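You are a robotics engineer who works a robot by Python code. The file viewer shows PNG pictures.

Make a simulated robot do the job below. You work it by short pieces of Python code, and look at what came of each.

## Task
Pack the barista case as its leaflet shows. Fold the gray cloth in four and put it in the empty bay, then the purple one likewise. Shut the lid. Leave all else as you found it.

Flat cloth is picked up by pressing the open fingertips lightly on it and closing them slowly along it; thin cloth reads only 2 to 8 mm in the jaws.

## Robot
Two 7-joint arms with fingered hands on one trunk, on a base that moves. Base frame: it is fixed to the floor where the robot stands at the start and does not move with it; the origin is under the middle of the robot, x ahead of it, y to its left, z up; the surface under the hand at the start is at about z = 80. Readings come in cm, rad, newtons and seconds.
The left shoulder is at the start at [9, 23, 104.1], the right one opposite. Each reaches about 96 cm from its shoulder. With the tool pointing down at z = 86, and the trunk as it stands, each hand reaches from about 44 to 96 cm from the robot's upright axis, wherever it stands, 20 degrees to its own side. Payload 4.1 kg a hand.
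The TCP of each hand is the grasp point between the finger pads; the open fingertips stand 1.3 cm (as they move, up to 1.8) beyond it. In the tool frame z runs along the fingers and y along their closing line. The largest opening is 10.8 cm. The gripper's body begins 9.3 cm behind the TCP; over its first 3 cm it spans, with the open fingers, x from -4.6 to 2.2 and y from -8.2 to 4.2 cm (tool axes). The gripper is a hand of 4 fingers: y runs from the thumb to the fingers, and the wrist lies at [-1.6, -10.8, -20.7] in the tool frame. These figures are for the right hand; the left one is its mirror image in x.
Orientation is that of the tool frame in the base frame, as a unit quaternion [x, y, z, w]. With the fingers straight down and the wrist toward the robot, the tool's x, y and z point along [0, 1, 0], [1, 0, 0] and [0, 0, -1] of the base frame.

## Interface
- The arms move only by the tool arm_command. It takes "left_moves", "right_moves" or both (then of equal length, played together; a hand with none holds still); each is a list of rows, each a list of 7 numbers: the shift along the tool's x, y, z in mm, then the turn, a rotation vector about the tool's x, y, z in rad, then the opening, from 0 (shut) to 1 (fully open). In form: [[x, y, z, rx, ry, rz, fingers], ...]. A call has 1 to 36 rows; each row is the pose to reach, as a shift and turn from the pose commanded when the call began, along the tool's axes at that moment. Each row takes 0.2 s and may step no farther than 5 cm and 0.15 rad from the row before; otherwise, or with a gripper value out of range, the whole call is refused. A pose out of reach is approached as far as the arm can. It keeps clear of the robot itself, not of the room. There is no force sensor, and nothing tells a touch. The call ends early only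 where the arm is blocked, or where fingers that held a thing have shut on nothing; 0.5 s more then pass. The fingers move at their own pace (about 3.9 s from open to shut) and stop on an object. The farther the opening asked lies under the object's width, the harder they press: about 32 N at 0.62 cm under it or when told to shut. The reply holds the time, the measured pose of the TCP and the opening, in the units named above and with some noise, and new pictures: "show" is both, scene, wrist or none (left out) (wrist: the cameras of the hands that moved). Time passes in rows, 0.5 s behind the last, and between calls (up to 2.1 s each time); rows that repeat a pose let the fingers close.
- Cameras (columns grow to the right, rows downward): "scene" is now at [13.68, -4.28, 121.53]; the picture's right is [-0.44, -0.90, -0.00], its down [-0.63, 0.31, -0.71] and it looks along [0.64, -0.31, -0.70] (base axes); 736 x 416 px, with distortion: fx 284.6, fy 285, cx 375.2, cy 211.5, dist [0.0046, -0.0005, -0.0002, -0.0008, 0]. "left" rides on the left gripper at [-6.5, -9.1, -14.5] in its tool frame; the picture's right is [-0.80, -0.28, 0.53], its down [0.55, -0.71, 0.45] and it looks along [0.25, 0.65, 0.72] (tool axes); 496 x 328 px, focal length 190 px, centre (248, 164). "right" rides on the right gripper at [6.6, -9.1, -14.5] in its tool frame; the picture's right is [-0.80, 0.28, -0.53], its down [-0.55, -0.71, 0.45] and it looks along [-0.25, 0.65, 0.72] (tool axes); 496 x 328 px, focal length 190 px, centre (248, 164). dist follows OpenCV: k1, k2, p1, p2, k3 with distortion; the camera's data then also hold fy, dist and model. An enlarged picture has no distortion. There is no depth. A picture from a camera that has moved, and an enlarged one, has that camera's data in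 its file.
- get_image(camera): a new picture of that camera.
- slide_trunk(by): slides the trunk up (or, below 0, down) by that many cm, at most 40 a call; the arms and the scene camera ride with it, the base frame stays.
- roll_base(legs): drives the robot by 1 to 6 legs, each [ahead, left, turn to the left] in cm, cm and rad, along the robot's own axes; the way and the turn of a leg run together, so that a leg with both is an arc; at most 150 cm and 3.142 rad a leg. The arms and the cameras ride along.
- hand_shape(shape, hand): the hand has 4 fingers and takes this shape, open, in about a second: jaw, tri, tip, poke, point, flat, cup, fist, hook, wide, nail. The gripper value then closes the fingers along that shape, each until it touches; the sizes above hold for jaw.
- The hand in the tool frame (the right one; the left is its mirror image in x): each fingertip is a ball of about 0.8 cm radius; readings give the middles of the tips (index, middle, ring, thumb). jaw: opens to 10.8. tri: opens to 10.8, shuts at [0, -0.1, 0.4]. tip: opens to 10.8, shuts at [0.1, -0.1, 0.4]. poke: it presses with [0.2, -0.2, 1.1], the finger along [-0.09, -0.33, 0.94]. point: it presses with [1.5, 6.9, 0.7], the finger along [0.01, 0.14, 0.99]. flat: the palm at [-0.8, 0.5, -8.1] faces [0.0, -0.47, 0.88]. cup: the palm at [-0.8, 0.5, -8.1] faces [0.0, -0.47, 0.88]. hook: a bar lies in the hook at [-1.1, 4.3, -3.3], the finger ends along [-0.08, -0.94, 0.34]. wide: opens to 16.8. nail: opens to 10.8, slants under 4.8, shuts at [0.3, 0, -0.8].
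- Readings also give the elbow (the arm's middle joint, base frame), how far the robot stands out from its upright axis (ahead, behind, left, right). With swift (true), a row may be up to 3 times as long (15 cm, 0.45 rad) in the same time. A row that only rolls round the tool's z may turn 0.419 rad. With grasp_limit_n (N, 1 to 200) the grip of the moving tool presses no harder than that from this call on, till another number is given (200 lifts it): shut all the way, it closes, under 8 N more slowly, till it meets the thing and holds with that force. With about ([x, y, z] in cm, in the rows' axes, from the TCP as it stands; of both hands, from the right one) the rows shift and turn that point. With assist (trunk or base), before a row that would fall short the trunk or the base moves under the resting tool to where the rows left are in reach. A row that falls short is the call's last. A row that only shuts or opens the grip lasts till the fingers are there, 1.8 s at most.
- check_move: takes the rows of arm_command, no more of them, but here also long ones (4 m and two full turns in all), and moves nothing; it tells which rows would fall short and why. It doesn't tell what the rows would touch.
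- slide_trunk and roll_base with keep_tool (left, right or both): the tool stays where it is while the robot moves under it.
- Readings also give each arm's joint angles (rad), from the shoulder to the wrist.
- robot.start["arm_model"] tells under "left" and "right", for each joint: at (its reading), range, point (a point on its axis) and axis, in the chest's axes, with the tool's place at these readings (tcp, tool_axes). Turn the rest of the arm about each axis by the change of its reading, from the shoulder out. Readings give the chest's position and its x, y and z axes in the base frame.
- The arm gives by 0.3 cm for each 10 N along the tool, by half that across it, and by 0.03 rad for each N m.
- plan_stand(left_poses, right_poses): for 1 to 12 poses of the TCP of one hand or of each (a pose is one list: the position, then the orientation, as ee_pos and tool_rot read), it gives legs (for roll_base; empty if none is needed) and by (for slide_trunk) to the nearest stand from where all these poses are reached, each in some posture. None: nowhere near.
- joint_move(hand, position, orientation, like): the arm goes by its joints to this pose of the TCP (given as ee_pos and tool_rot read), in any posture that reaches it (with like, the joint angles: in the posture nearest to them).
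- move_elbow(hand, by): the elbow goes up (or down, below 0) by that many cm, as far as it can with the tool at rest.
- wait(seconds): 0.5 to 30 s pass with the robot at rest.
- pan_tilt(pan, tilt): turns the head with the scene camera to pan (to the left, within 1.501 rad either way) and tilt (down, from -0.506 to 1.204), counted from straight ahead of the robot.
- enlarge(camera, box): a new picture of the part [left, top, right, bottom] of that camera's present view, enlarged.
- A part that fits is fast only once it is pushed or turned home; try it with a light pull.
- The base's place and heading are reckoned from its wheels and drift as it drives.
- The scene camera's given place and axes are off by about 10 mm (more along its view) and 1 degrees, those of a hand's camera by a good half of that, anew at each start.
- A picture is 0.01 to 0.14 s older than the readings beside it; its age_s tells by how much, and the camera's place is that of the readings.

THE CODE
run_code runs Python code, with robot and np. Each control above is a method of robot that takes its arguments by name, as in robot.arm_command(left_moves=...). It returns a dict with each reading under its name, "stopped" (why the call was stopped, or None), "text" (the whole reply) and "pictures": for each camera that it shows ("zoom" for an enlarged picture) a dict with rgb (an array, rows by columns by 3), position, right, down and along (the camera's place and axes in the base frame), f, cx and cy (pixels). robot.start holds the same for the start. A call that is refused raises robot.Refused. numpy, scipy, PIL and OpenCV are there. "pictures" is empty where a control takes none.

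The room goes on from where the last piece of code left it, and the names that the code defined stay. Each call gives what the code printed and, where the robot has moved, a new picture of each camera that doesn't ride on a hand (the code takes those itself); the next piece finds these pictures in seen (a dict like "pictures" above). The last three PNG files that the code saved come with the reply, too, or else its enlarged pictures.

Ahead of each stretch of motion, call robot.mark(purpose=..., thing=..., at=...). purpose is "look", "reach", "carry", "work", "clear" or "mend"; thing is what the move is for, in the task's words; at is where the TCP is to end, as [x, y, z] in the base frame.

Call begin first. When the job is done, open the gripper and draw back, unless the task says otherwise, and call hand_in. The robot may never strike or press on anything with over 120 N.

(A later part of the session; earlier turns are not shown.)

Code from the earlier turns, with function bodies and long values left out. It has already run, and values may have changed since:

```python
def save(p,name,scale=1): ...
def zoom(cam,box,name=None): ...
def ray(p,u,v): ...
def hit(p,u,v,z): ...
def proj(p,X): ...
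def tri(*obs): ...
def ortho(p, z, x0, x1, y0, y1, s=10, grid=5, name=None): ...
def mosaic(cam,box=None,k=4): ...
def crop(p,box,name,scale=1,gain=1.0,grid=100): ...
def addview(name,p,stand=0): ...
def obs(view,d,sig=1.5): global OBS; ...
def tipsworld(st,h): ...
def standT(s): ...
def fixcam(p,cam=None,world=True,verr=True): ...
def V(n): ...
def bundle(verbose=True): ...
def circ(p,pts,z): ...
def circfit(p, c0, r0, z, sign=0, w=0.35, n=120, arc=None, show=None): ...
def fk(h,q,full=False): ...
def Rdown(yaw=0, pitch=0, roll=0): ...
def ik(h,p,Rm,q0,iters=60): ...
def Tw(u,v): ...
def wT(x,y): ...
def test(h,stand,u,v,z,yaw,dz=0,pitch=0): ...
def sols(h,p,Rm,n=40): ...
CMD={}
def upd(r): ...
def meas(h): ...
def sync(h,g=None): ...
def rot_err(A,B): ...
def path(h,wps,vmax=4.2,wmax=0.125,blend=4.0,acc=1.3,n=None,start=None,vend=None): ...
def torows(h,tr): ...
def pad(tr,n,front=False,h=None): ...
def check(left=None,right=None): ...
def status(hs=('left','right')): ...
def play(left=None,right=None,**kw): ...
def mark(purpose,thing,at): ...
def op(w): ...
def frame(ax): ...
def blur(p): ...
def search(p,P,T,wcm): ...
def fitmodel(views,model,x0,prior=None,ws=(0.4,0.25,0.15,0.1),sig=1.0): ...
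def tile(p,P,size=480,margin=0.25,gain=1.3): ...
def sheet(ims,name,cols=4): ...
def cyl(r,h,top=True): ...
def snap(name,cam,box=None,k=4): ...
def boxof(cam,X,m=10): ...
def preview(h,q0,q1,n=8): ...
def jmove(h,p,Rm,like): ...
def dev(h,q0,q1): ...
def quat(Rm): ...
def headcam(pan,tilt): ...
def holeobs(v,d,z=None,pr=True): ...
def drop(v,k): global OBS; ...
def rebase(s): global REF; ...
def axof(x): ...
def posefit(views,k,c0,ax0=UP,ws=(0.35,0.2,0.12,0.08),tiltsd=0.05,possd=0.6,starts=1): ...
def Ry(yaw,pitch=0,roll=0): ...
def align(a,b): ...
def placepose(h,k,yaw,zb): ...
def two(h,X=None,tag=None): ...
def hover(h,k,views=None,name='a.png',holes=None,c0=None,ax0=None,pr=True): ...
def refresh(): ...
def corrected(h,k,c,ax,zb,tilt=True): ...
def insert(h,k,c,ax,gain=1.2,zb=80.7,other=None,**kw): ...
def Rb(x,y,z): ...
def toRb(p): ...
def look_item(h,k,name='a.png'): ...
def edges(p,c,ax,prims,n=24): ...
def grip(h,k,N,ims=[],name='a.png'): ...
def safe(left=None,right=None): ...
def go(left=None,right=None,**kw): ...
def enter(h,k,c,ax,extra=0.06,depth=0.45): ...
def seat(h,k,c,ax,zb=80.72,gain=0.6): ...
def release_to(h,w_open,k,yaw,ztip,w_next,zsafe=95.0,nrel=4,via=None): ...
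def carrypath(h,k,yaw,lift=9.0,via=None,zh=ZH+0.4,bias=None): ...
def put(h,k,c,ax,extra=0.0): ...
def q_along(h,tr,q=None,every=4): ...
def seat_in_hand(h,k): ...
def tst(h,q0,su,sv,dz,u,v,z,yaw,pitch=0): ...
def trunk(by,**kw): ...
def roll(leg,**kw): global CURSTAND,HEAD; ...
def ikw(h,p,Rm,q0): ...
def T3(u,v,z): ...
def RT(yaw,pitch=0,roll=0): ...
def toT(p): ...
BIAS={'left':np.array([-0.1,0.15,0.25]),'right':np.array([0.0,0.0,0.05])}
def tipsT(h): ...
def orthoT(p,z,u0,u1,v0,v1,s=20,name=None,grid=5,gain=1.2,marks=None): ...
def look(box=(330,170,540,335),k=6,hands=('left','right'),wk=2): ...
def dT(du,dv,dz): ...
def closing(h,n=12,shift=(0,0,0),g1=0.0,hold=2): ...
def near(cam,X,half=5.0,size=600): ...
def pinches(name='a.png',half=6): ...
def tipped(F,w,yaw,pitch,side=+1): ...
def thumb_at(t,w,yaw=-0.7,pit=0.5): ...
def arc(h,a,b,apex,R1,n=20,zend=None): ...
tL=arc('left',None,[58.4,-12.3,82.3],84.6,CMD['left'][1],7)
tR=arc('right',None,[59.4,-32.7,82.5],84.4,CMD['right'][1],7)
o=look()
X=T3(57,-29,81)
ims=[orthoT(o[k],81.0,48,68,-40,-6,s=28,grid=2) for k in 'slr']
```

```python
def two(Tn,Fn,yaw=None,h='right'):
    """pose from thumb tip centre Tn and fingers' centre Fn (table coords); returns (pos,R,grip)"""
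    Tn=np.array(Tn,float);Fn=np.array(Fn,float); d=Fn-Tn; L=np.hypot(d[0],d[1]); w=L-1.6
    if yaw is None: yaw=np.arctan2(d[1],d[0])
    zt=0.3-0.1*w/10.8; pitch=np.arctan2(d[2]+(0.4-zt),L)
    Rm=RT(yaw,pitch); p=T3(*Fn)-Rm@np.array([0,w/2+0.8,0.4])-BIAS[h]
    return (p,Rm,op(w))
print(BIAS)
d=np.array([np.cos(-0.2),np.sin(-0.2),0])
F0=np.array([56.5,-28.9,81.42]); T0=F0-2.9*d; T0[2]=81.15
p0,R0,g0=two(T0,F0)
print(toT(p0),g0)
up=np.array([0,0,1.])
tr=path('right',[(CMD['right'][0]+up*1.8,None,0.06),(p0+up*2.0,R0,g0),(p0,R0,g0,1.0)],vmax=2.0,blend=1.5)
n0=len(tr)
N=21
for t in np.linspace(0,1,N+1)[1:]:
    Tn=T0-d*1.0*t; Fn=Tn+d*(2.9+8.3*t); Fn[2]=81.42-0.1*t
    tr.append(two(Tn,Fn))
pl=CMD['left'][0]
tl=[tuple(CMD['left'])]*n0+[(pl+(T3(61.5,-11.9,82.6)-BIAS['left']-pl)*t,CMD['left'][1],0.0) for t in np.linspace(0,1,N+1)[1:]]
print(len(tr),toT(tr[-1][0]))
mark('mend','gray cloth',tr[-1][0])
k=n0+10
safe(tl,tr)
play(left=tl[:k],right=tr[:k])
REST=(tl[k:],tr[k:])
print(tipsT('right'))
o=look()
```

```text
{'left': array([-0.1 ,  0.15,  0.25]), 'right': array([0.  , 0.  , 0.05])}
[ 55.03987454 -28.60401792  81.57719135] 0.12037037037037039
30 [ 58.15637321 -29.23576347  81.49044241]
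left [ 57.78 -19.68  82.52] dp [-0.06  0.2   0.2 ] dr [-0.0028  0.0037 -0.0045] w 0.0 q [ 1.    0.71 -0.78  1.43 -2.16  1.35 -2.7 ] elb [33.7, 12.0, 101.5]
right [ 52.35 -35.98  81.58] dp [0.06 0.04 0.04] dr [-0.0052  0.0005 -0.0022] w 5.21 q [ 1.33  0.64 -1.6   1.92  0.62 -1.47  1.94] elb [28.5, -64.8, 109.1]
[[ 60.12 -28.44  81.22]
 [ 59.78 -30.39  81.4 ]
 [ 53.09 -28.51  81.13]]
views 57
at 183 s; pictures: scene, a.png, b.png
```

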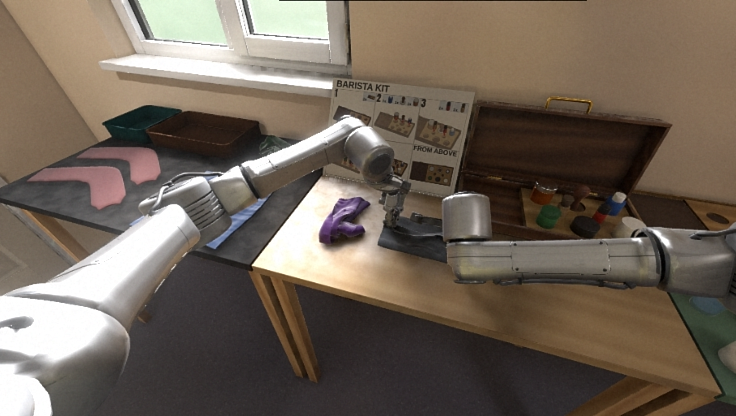

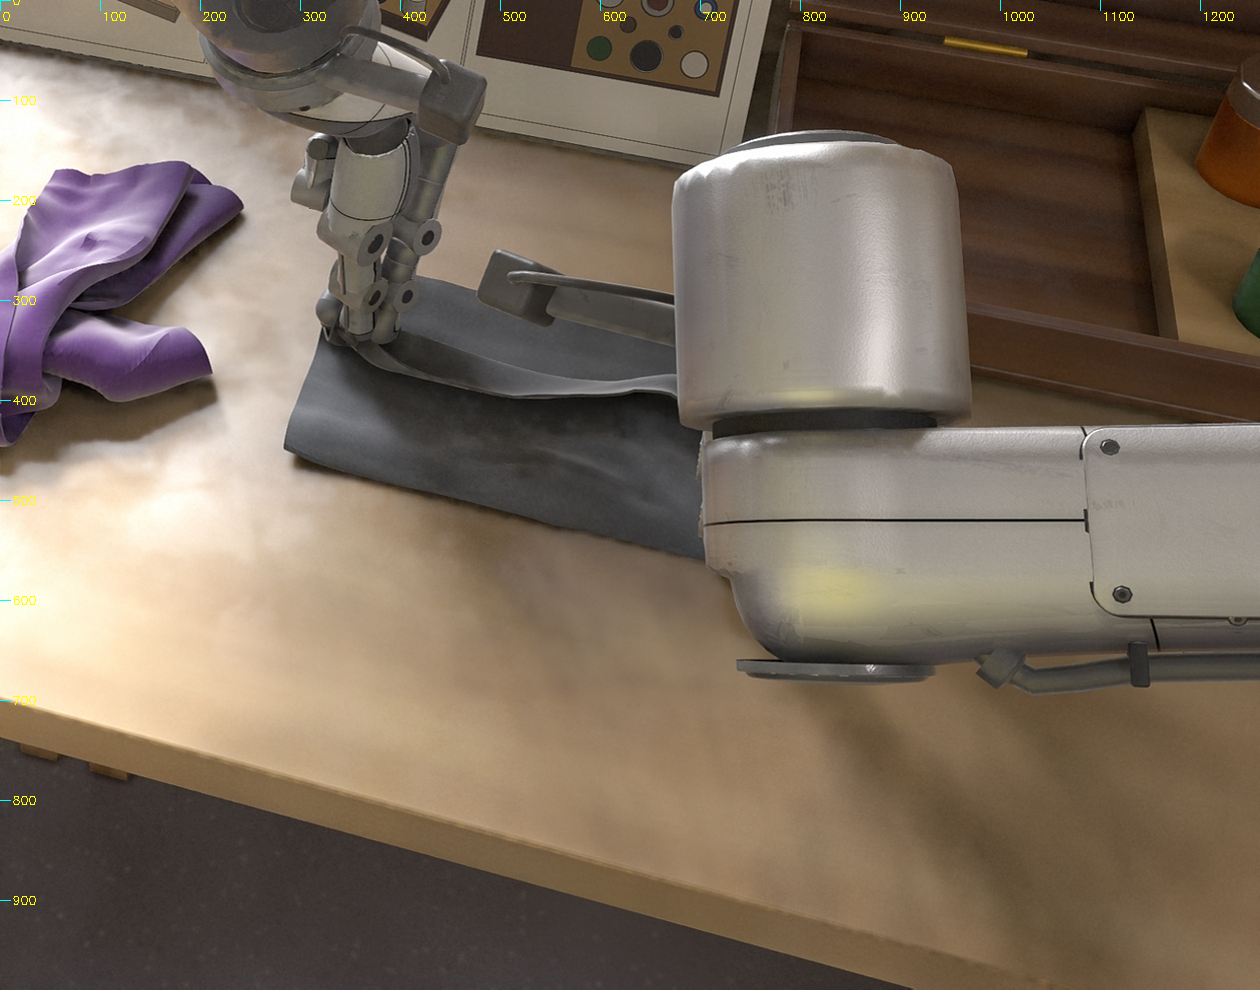

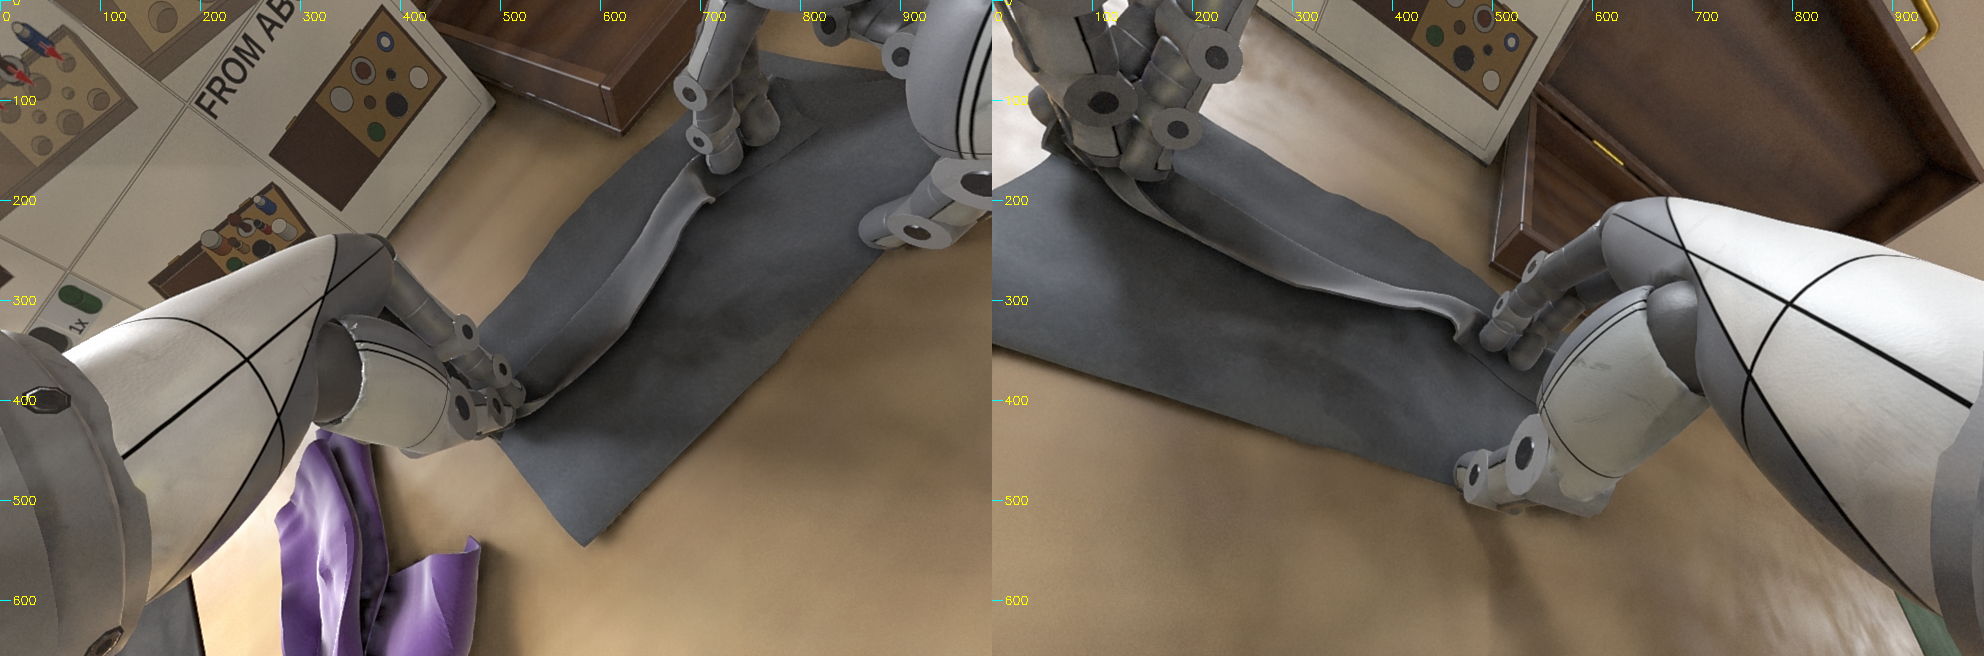

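```python
play(right=REST[1])
print(tipsT('right'))
o=look()
ims=[orthoT(o[k],80.7,48,68,-40,-6,s=28,grid=2) for k in 'slr']
sheet(ims,'c.png',2)
```

```text
right [ 53.8  -36.51  81.51] dp [-0.05  0.05  0.02] dr [-0.0014  0.0022 -0.0032] w 9.74 q [ 1.34  0.64 -1.59  1.87  0.67 -1.42  1.9 ] elb [28.5, -64.8, 109.6]
[[ 63.75 -29.39  81.31]
 [ 63.37 -31.26  81.34]
 [ 52.52 -28.72  80.99]]
views 58
at 186 s; pictures: scene, a.png, b.png, c.png
```

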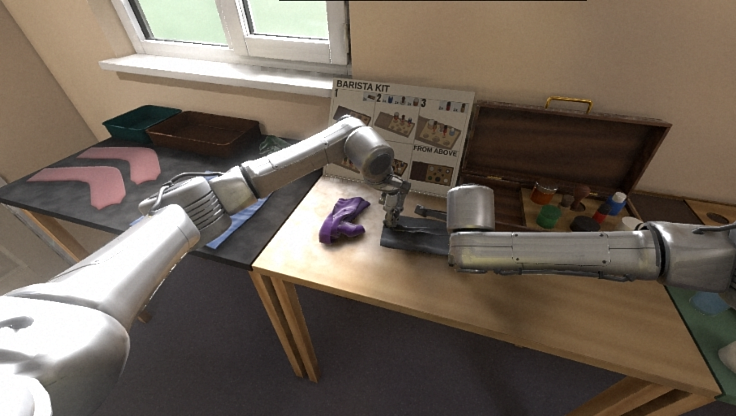

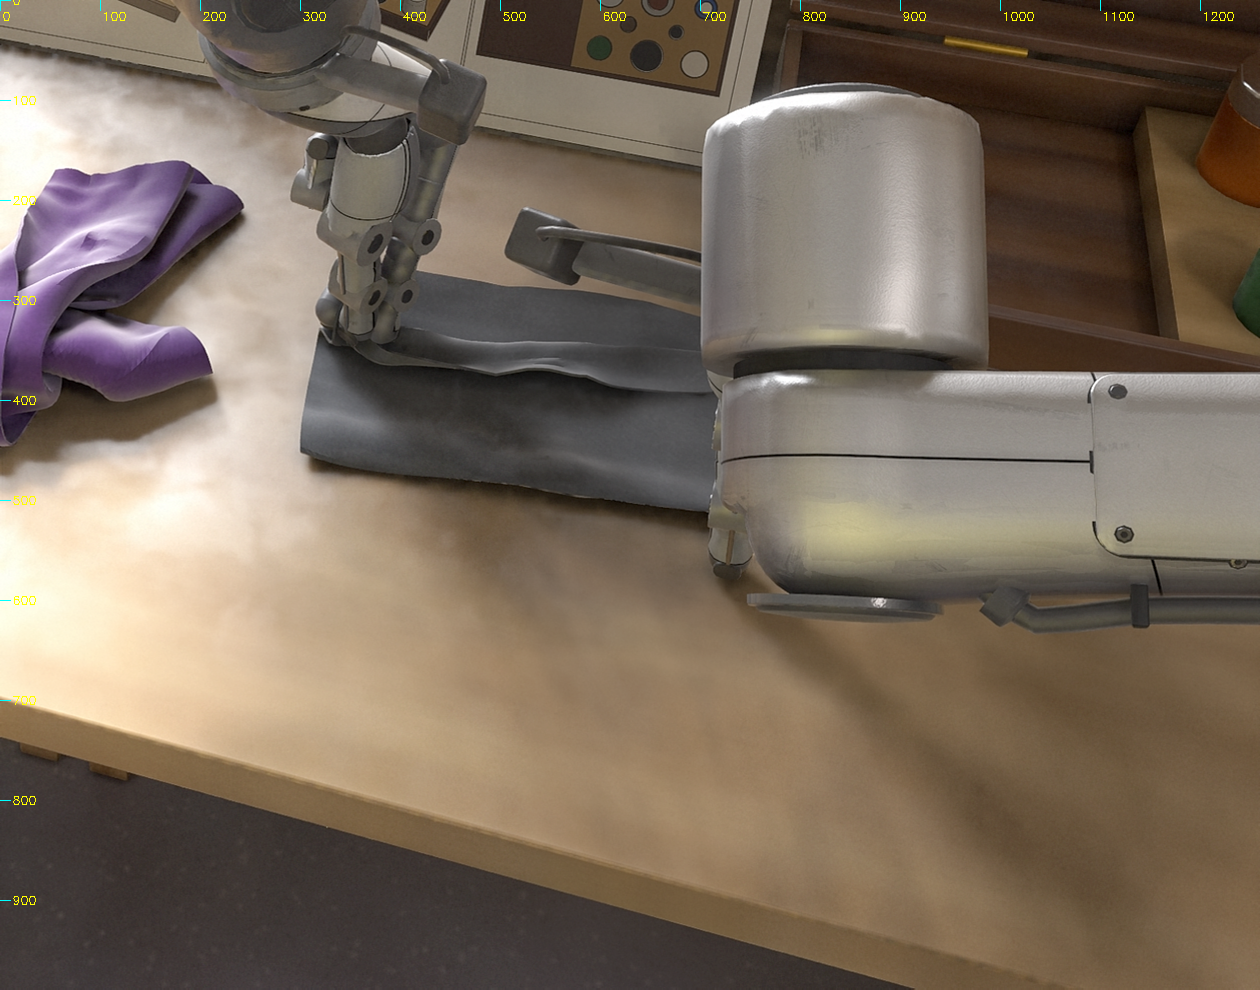

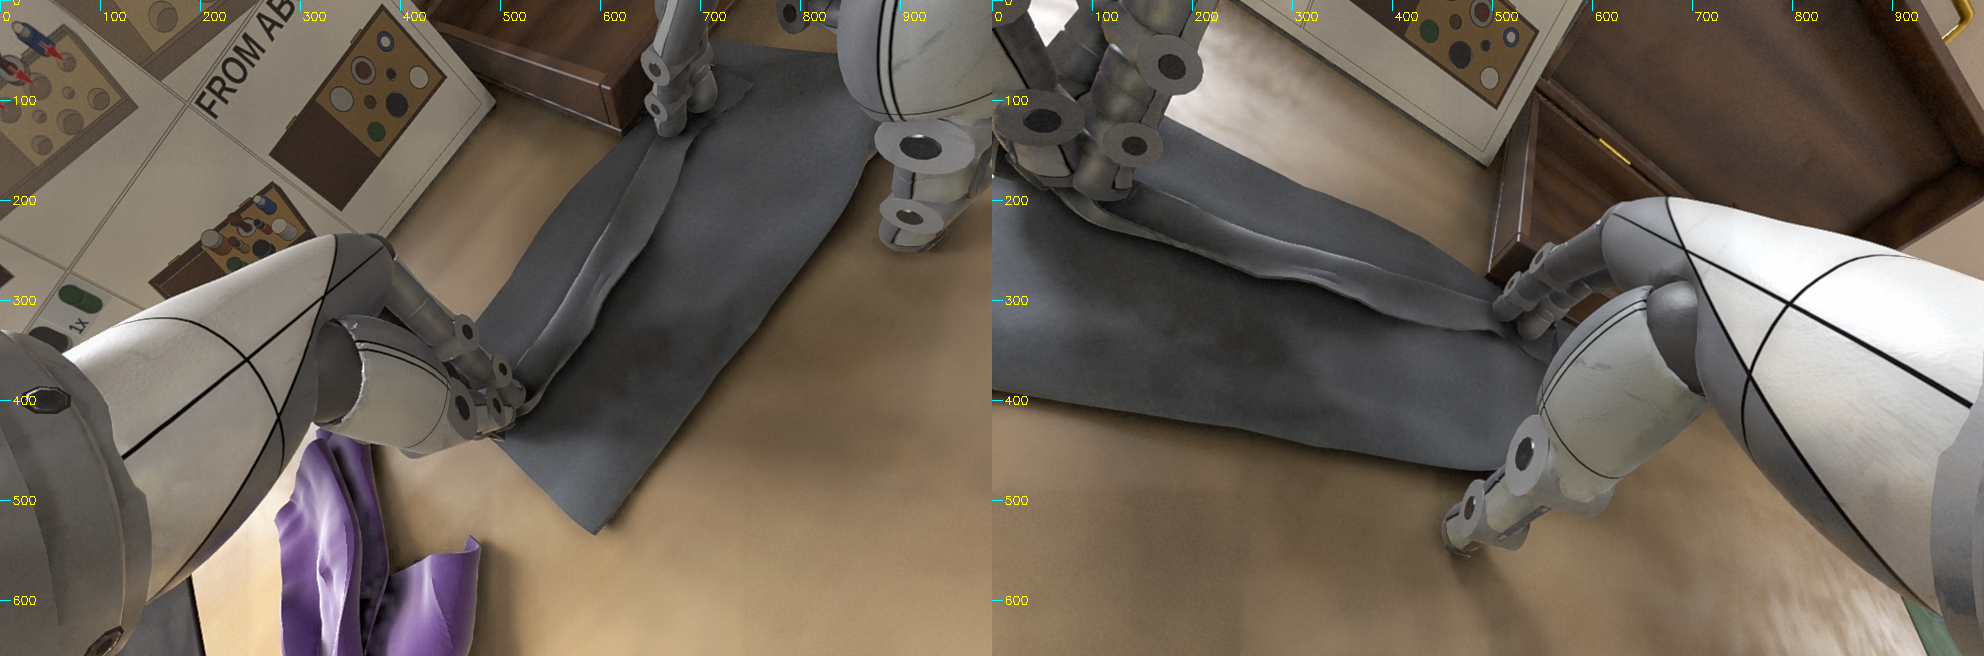

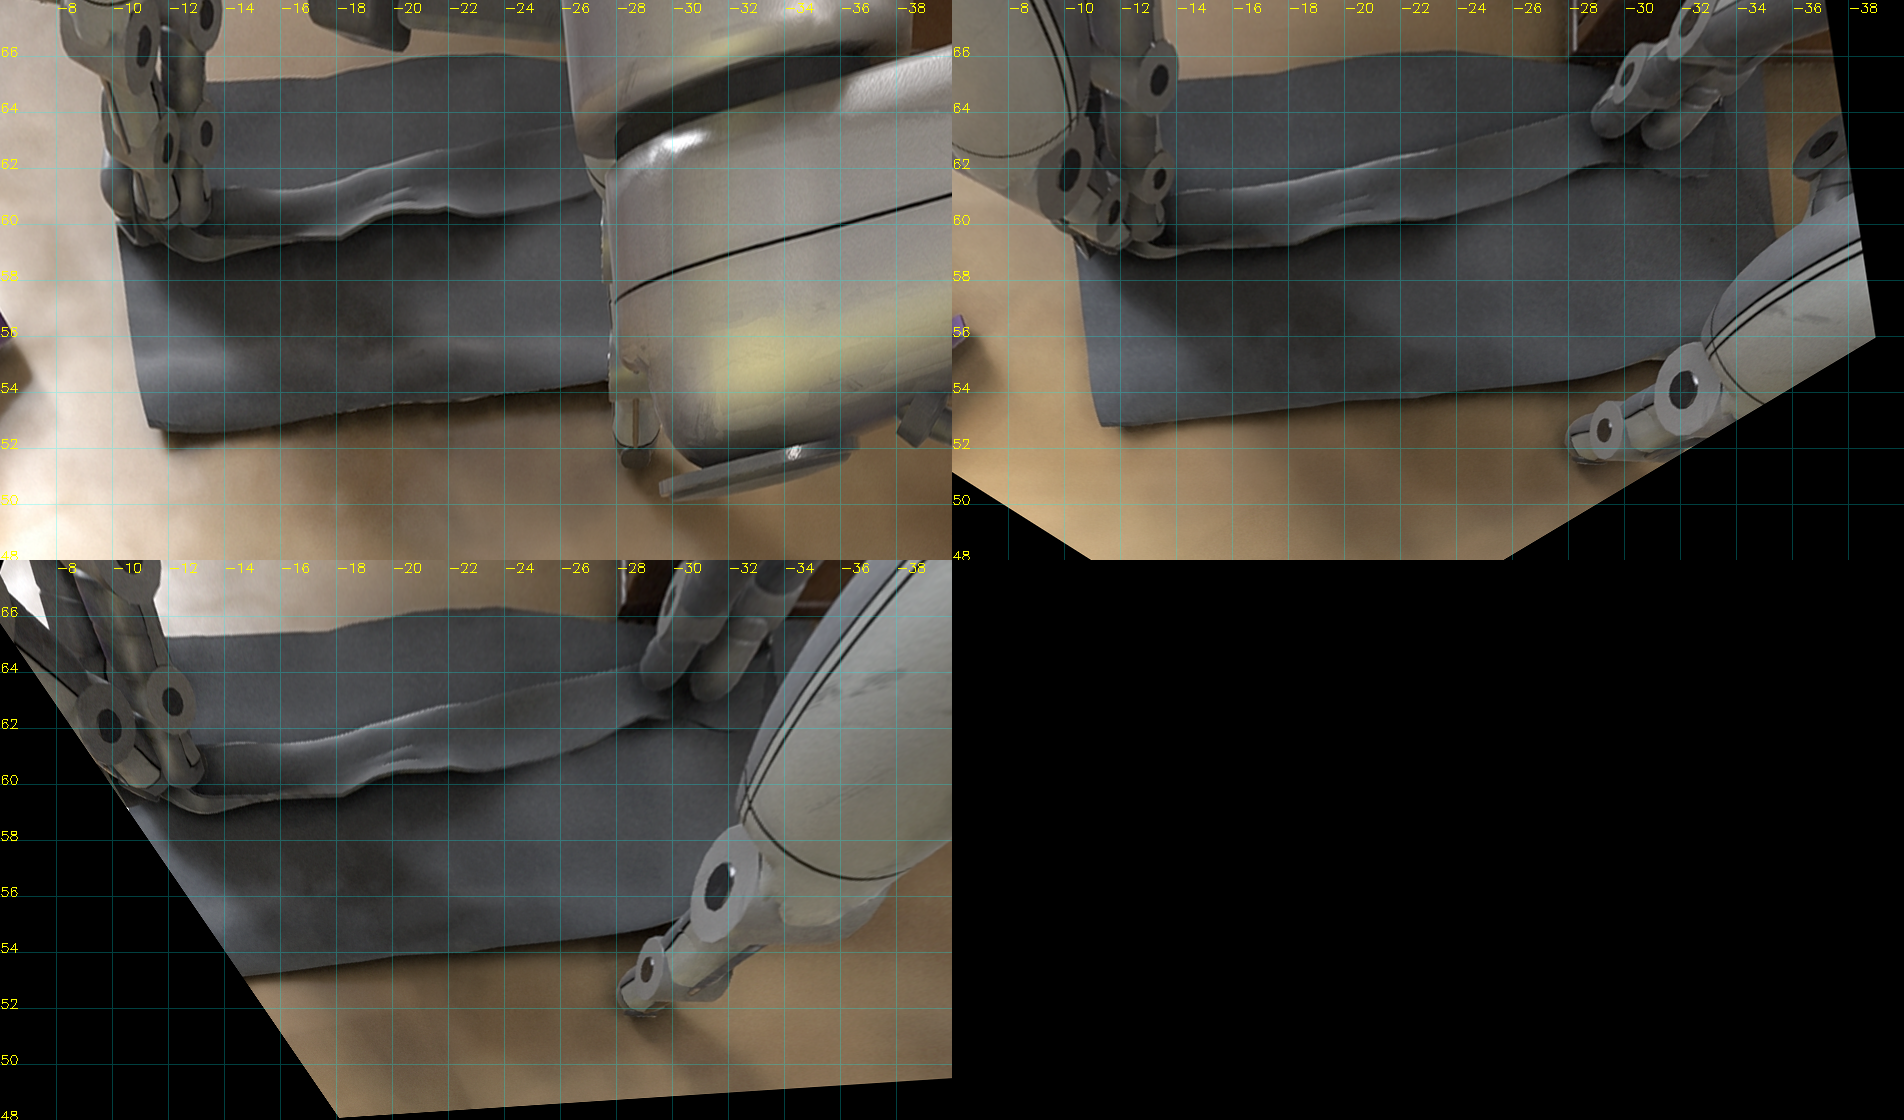

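```python
pr,Rr,gr=CMD['right']; pl,Rl,gl=CMD['left']
tr=path('right',[(pr+dT(-2.8,0,0),None,None)],vmax=0.8)
n1=len(tr)
tl=[(pl,Rl,0.0)]*n1
tl+=path('left',[(pl+dT(1.2,-0.2,0),Rl,op(2.6),0.3),(pl+dT(5.0,0.2,-0.2),Rl,op(2.6),0.9),(pl+dT(6.5,2,6),Rl,op(2.6),2.5)],blend=1.0)
n2=len(tl)
e=tr[-1]
tr=pad(tr,n2-3)
tr+=path('right',[(e[0]+dT(0.6,0,1.2),None,None,1.0),(e[0]+dT(0.0,0,7),RT(0.3),None,2.5)],start=e,blend=0.8)
print(n1,n2,len(tr))
mark('work','gray cloth',tr[-1][0])
go(left=tl,right=tr)
o=look()
ims=[orthoT(o[k],80.7,48,68,-40,-6,s=28,grid=2) for k in 'slr']
sheet(ims,'c.png',2)
```

```text
5 18 25
left [ 64.47 -18.56  88.53] dp [-0.07  0.18  0.21] dr [ 0.0002  0.003  -0.002 ] w 2.44 q [ 1.15  0.68 -0.74  1.17 -2.08  1.37 -2.88] elb [36.0, 9.3, 105.5]
right [ 51.12 -36.15  88.49] dp [ 0.04  0.05 -0.  ] dr [-0.0056 -0.0005 -0.0009] w 9.74 q [ 1.44  0.84 -1.56  2.05  0.78 -1.12  1.47] elb [26.0, -70.0, 115.6]
views 59
at 191 s; pictures: scene, a.png, b.png, c.png
```

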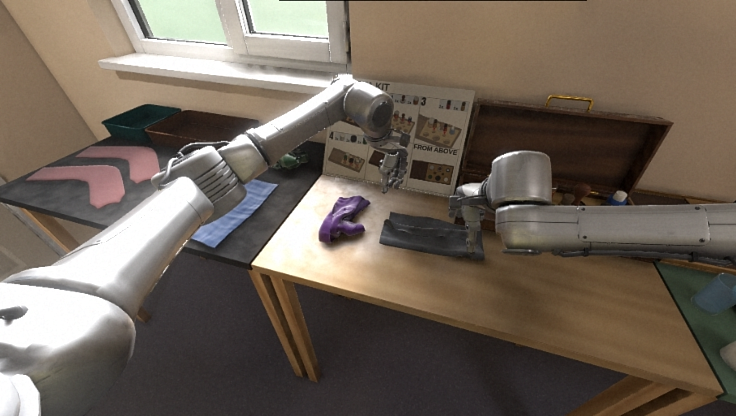

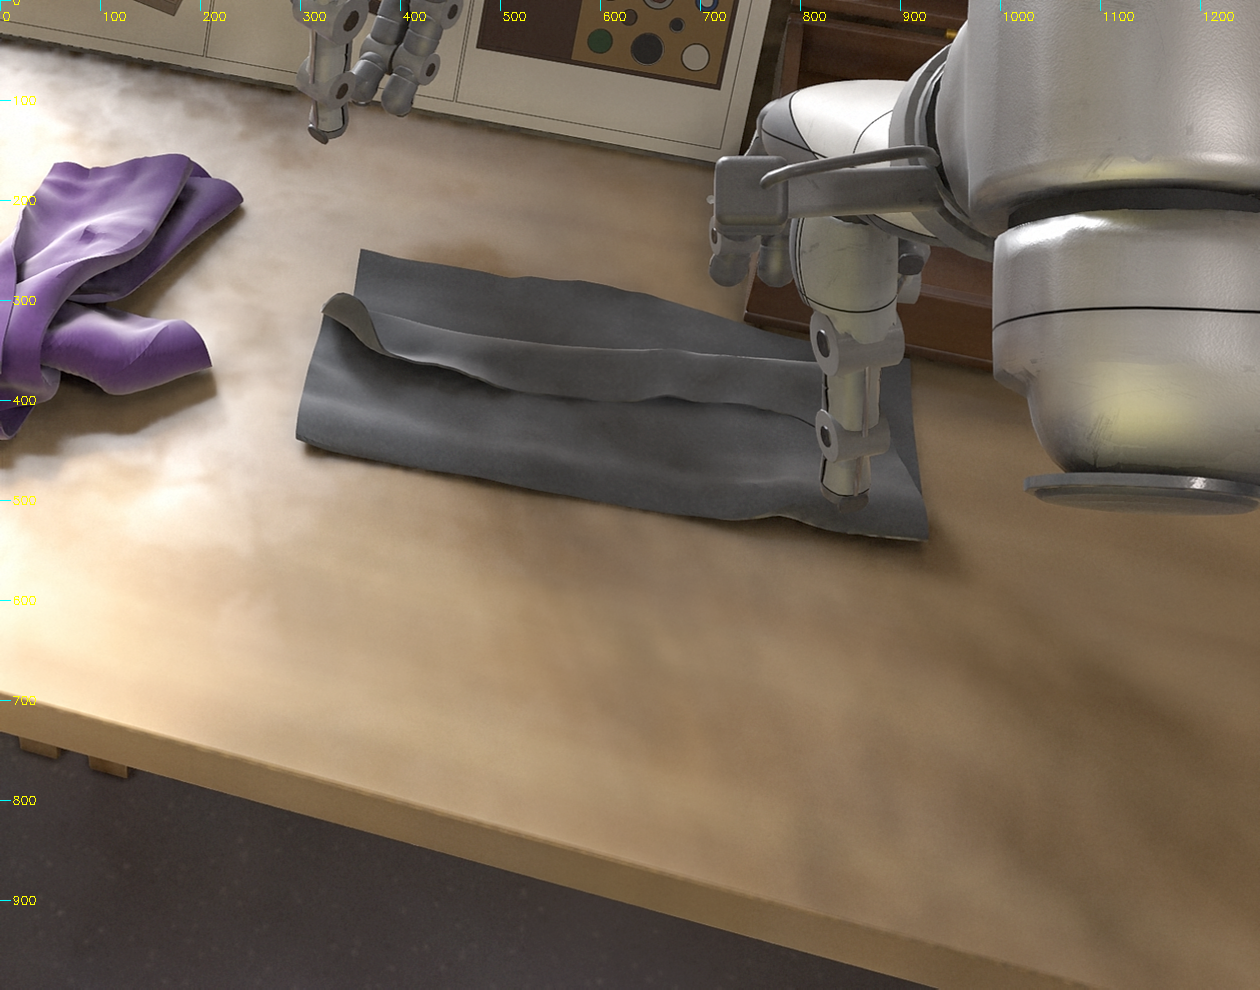

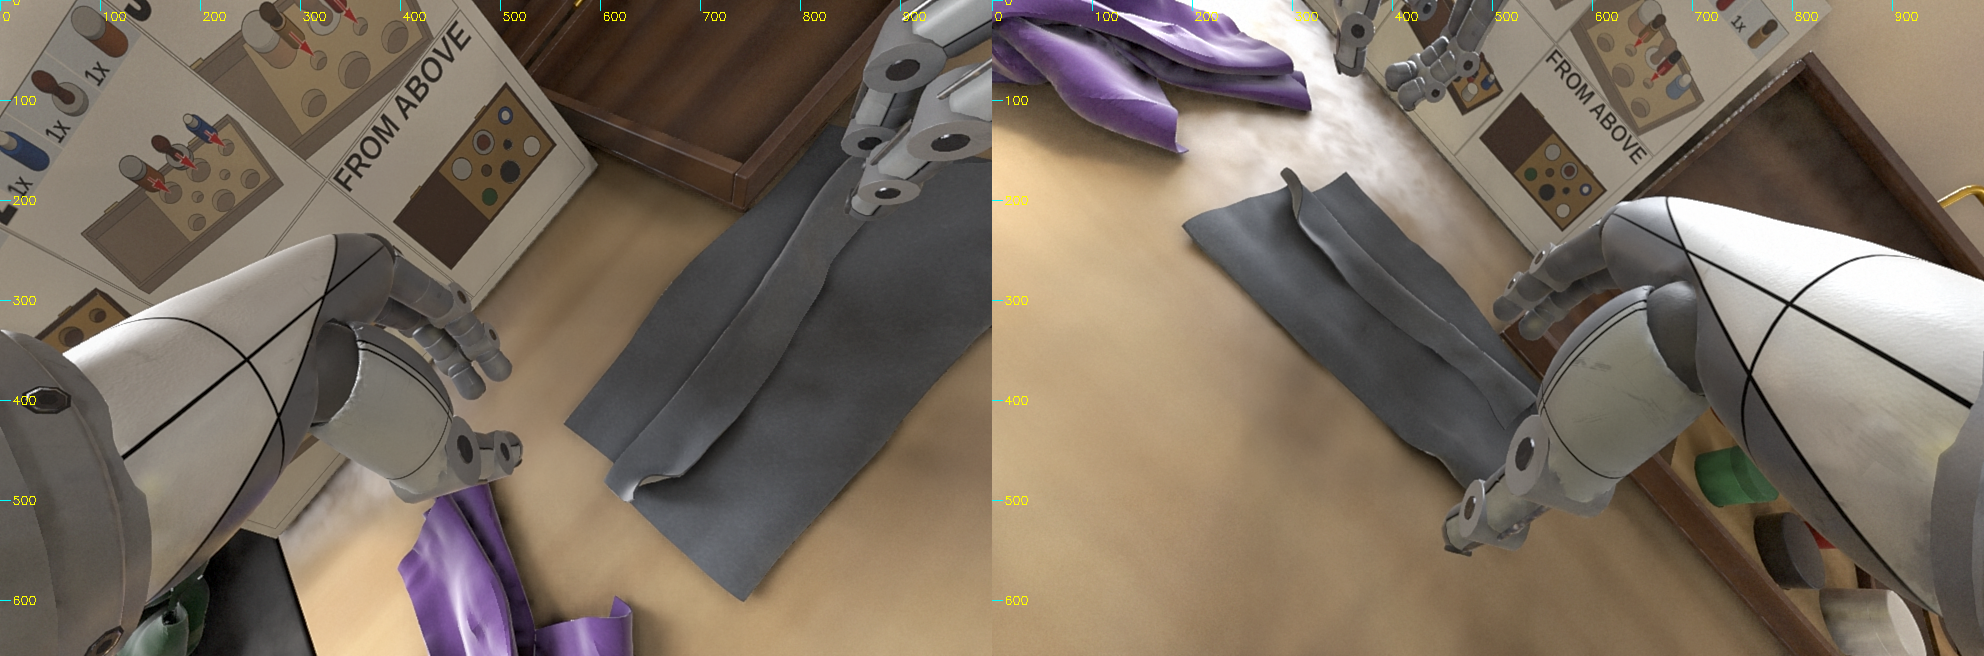

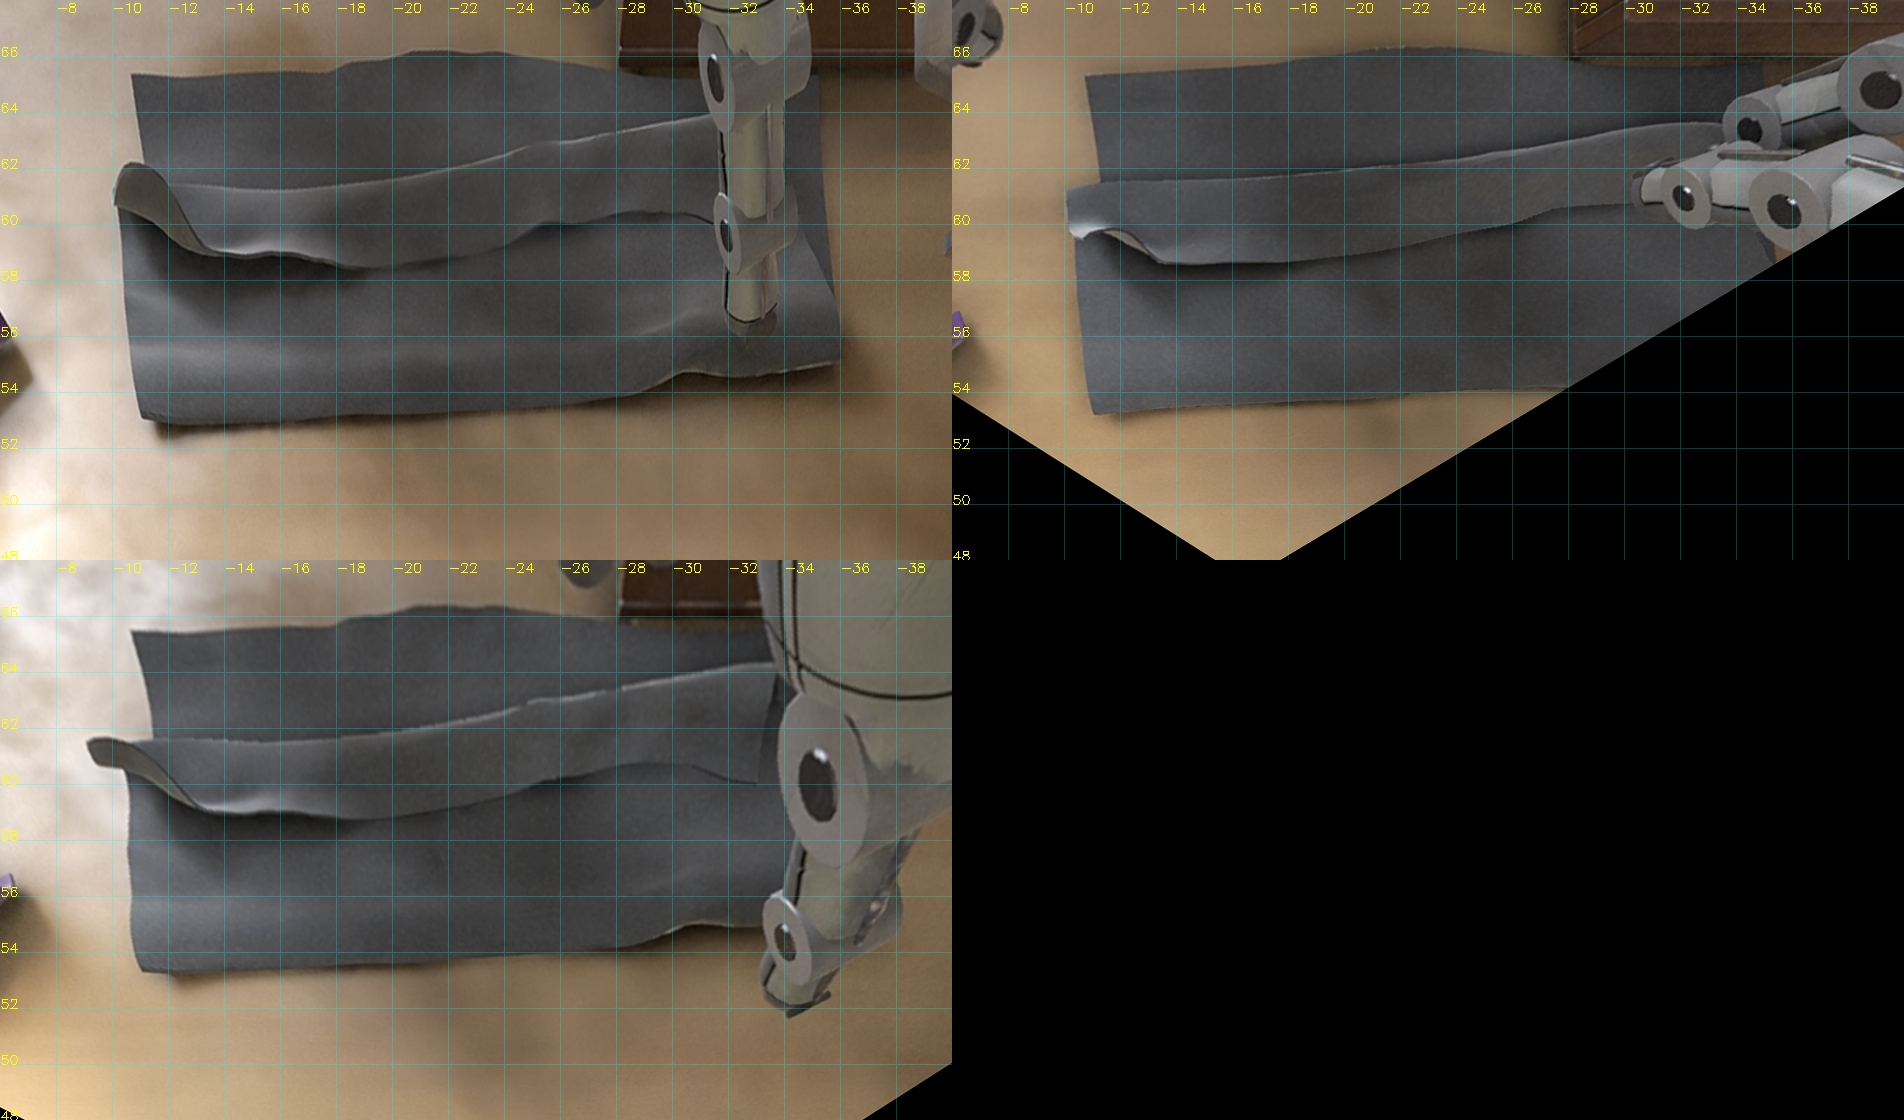

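```python
dr_=np.array([np.cos(0.13),np.sin(0.13),0]); dl_=np.array([np.cos(-0.08),np.sin(-0.08),0])
Fr=np.array([59.6,-29.5,81.2]); Tr=Fr-2.9*dr_; Tr[2]=81.05
Fl=np.array([57.6,-12.6,81.35]); Tl=Fl-2.9*dl_; Tl[2]=81.05
a=two(Tr,Fr); b=two(Tl,Fl,h='left')
tr=path('right',[(a[0]+up*3,a[1],a[2],0.55),(a[0],a[1],a[2],1.0)],blend=1.0,n=17)
tl=path('left',[(b[0]+up*3.5+dT(-0.5,0,0),b[1],b[2],1.5),(b[0],b[1],b[2],1.0)],blend=1.5,n=len(tr))
print(len(tr),len(tl))
tr2=path('right',[(a[0]+dT(-3.4,-0.2,0),None,None)],vmax=0.7,start=tr[-1])
mark('mend','gray cloth',tr2[-1][0])
go(left=tl,right=tr+tr2)
print(tipsT('left'),tipsT('right'))
o=look()
ims=[orthoT(o[k],80.7,48,68,-40,-6,s=28,grid=2) for k in 'slr']
sheet(ims,'c.png',2)
```

```text
17 17
left [ 53.96 -19.71  81.67] dp [-0.15  0.12  0.38] dr [0.0037 0.0042 0.0036] w 1.22 q [ 0.87  0.79 -0.8   1.87 -2.59  1.35 -2.16] elb [30.4, 16.4, 98.4]
right [ 50.37 -36.72  81.57] dp [-0.    0.05  0.15] dr [-0.0016  0.0038  0.0048] w 1.25 q [ 1.28  0.77 -1.6   2.04  0.48 -1.24  1.7 ] elb [25.7, -69.5, 108.7]
[[ 57.45 -13.68  81.36]
 [ 57.6  -11.71  81.48]
 [ 54.6  -12.41  81.2 ]] [[ 56.05 -28.78  81.12]
 [ 56.24 -30.55  81.28]
 [ 53.26 -30.05  81.1 ]]
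views 60
at 196 s; pictures: scene, a.png, b.png, c.png
```

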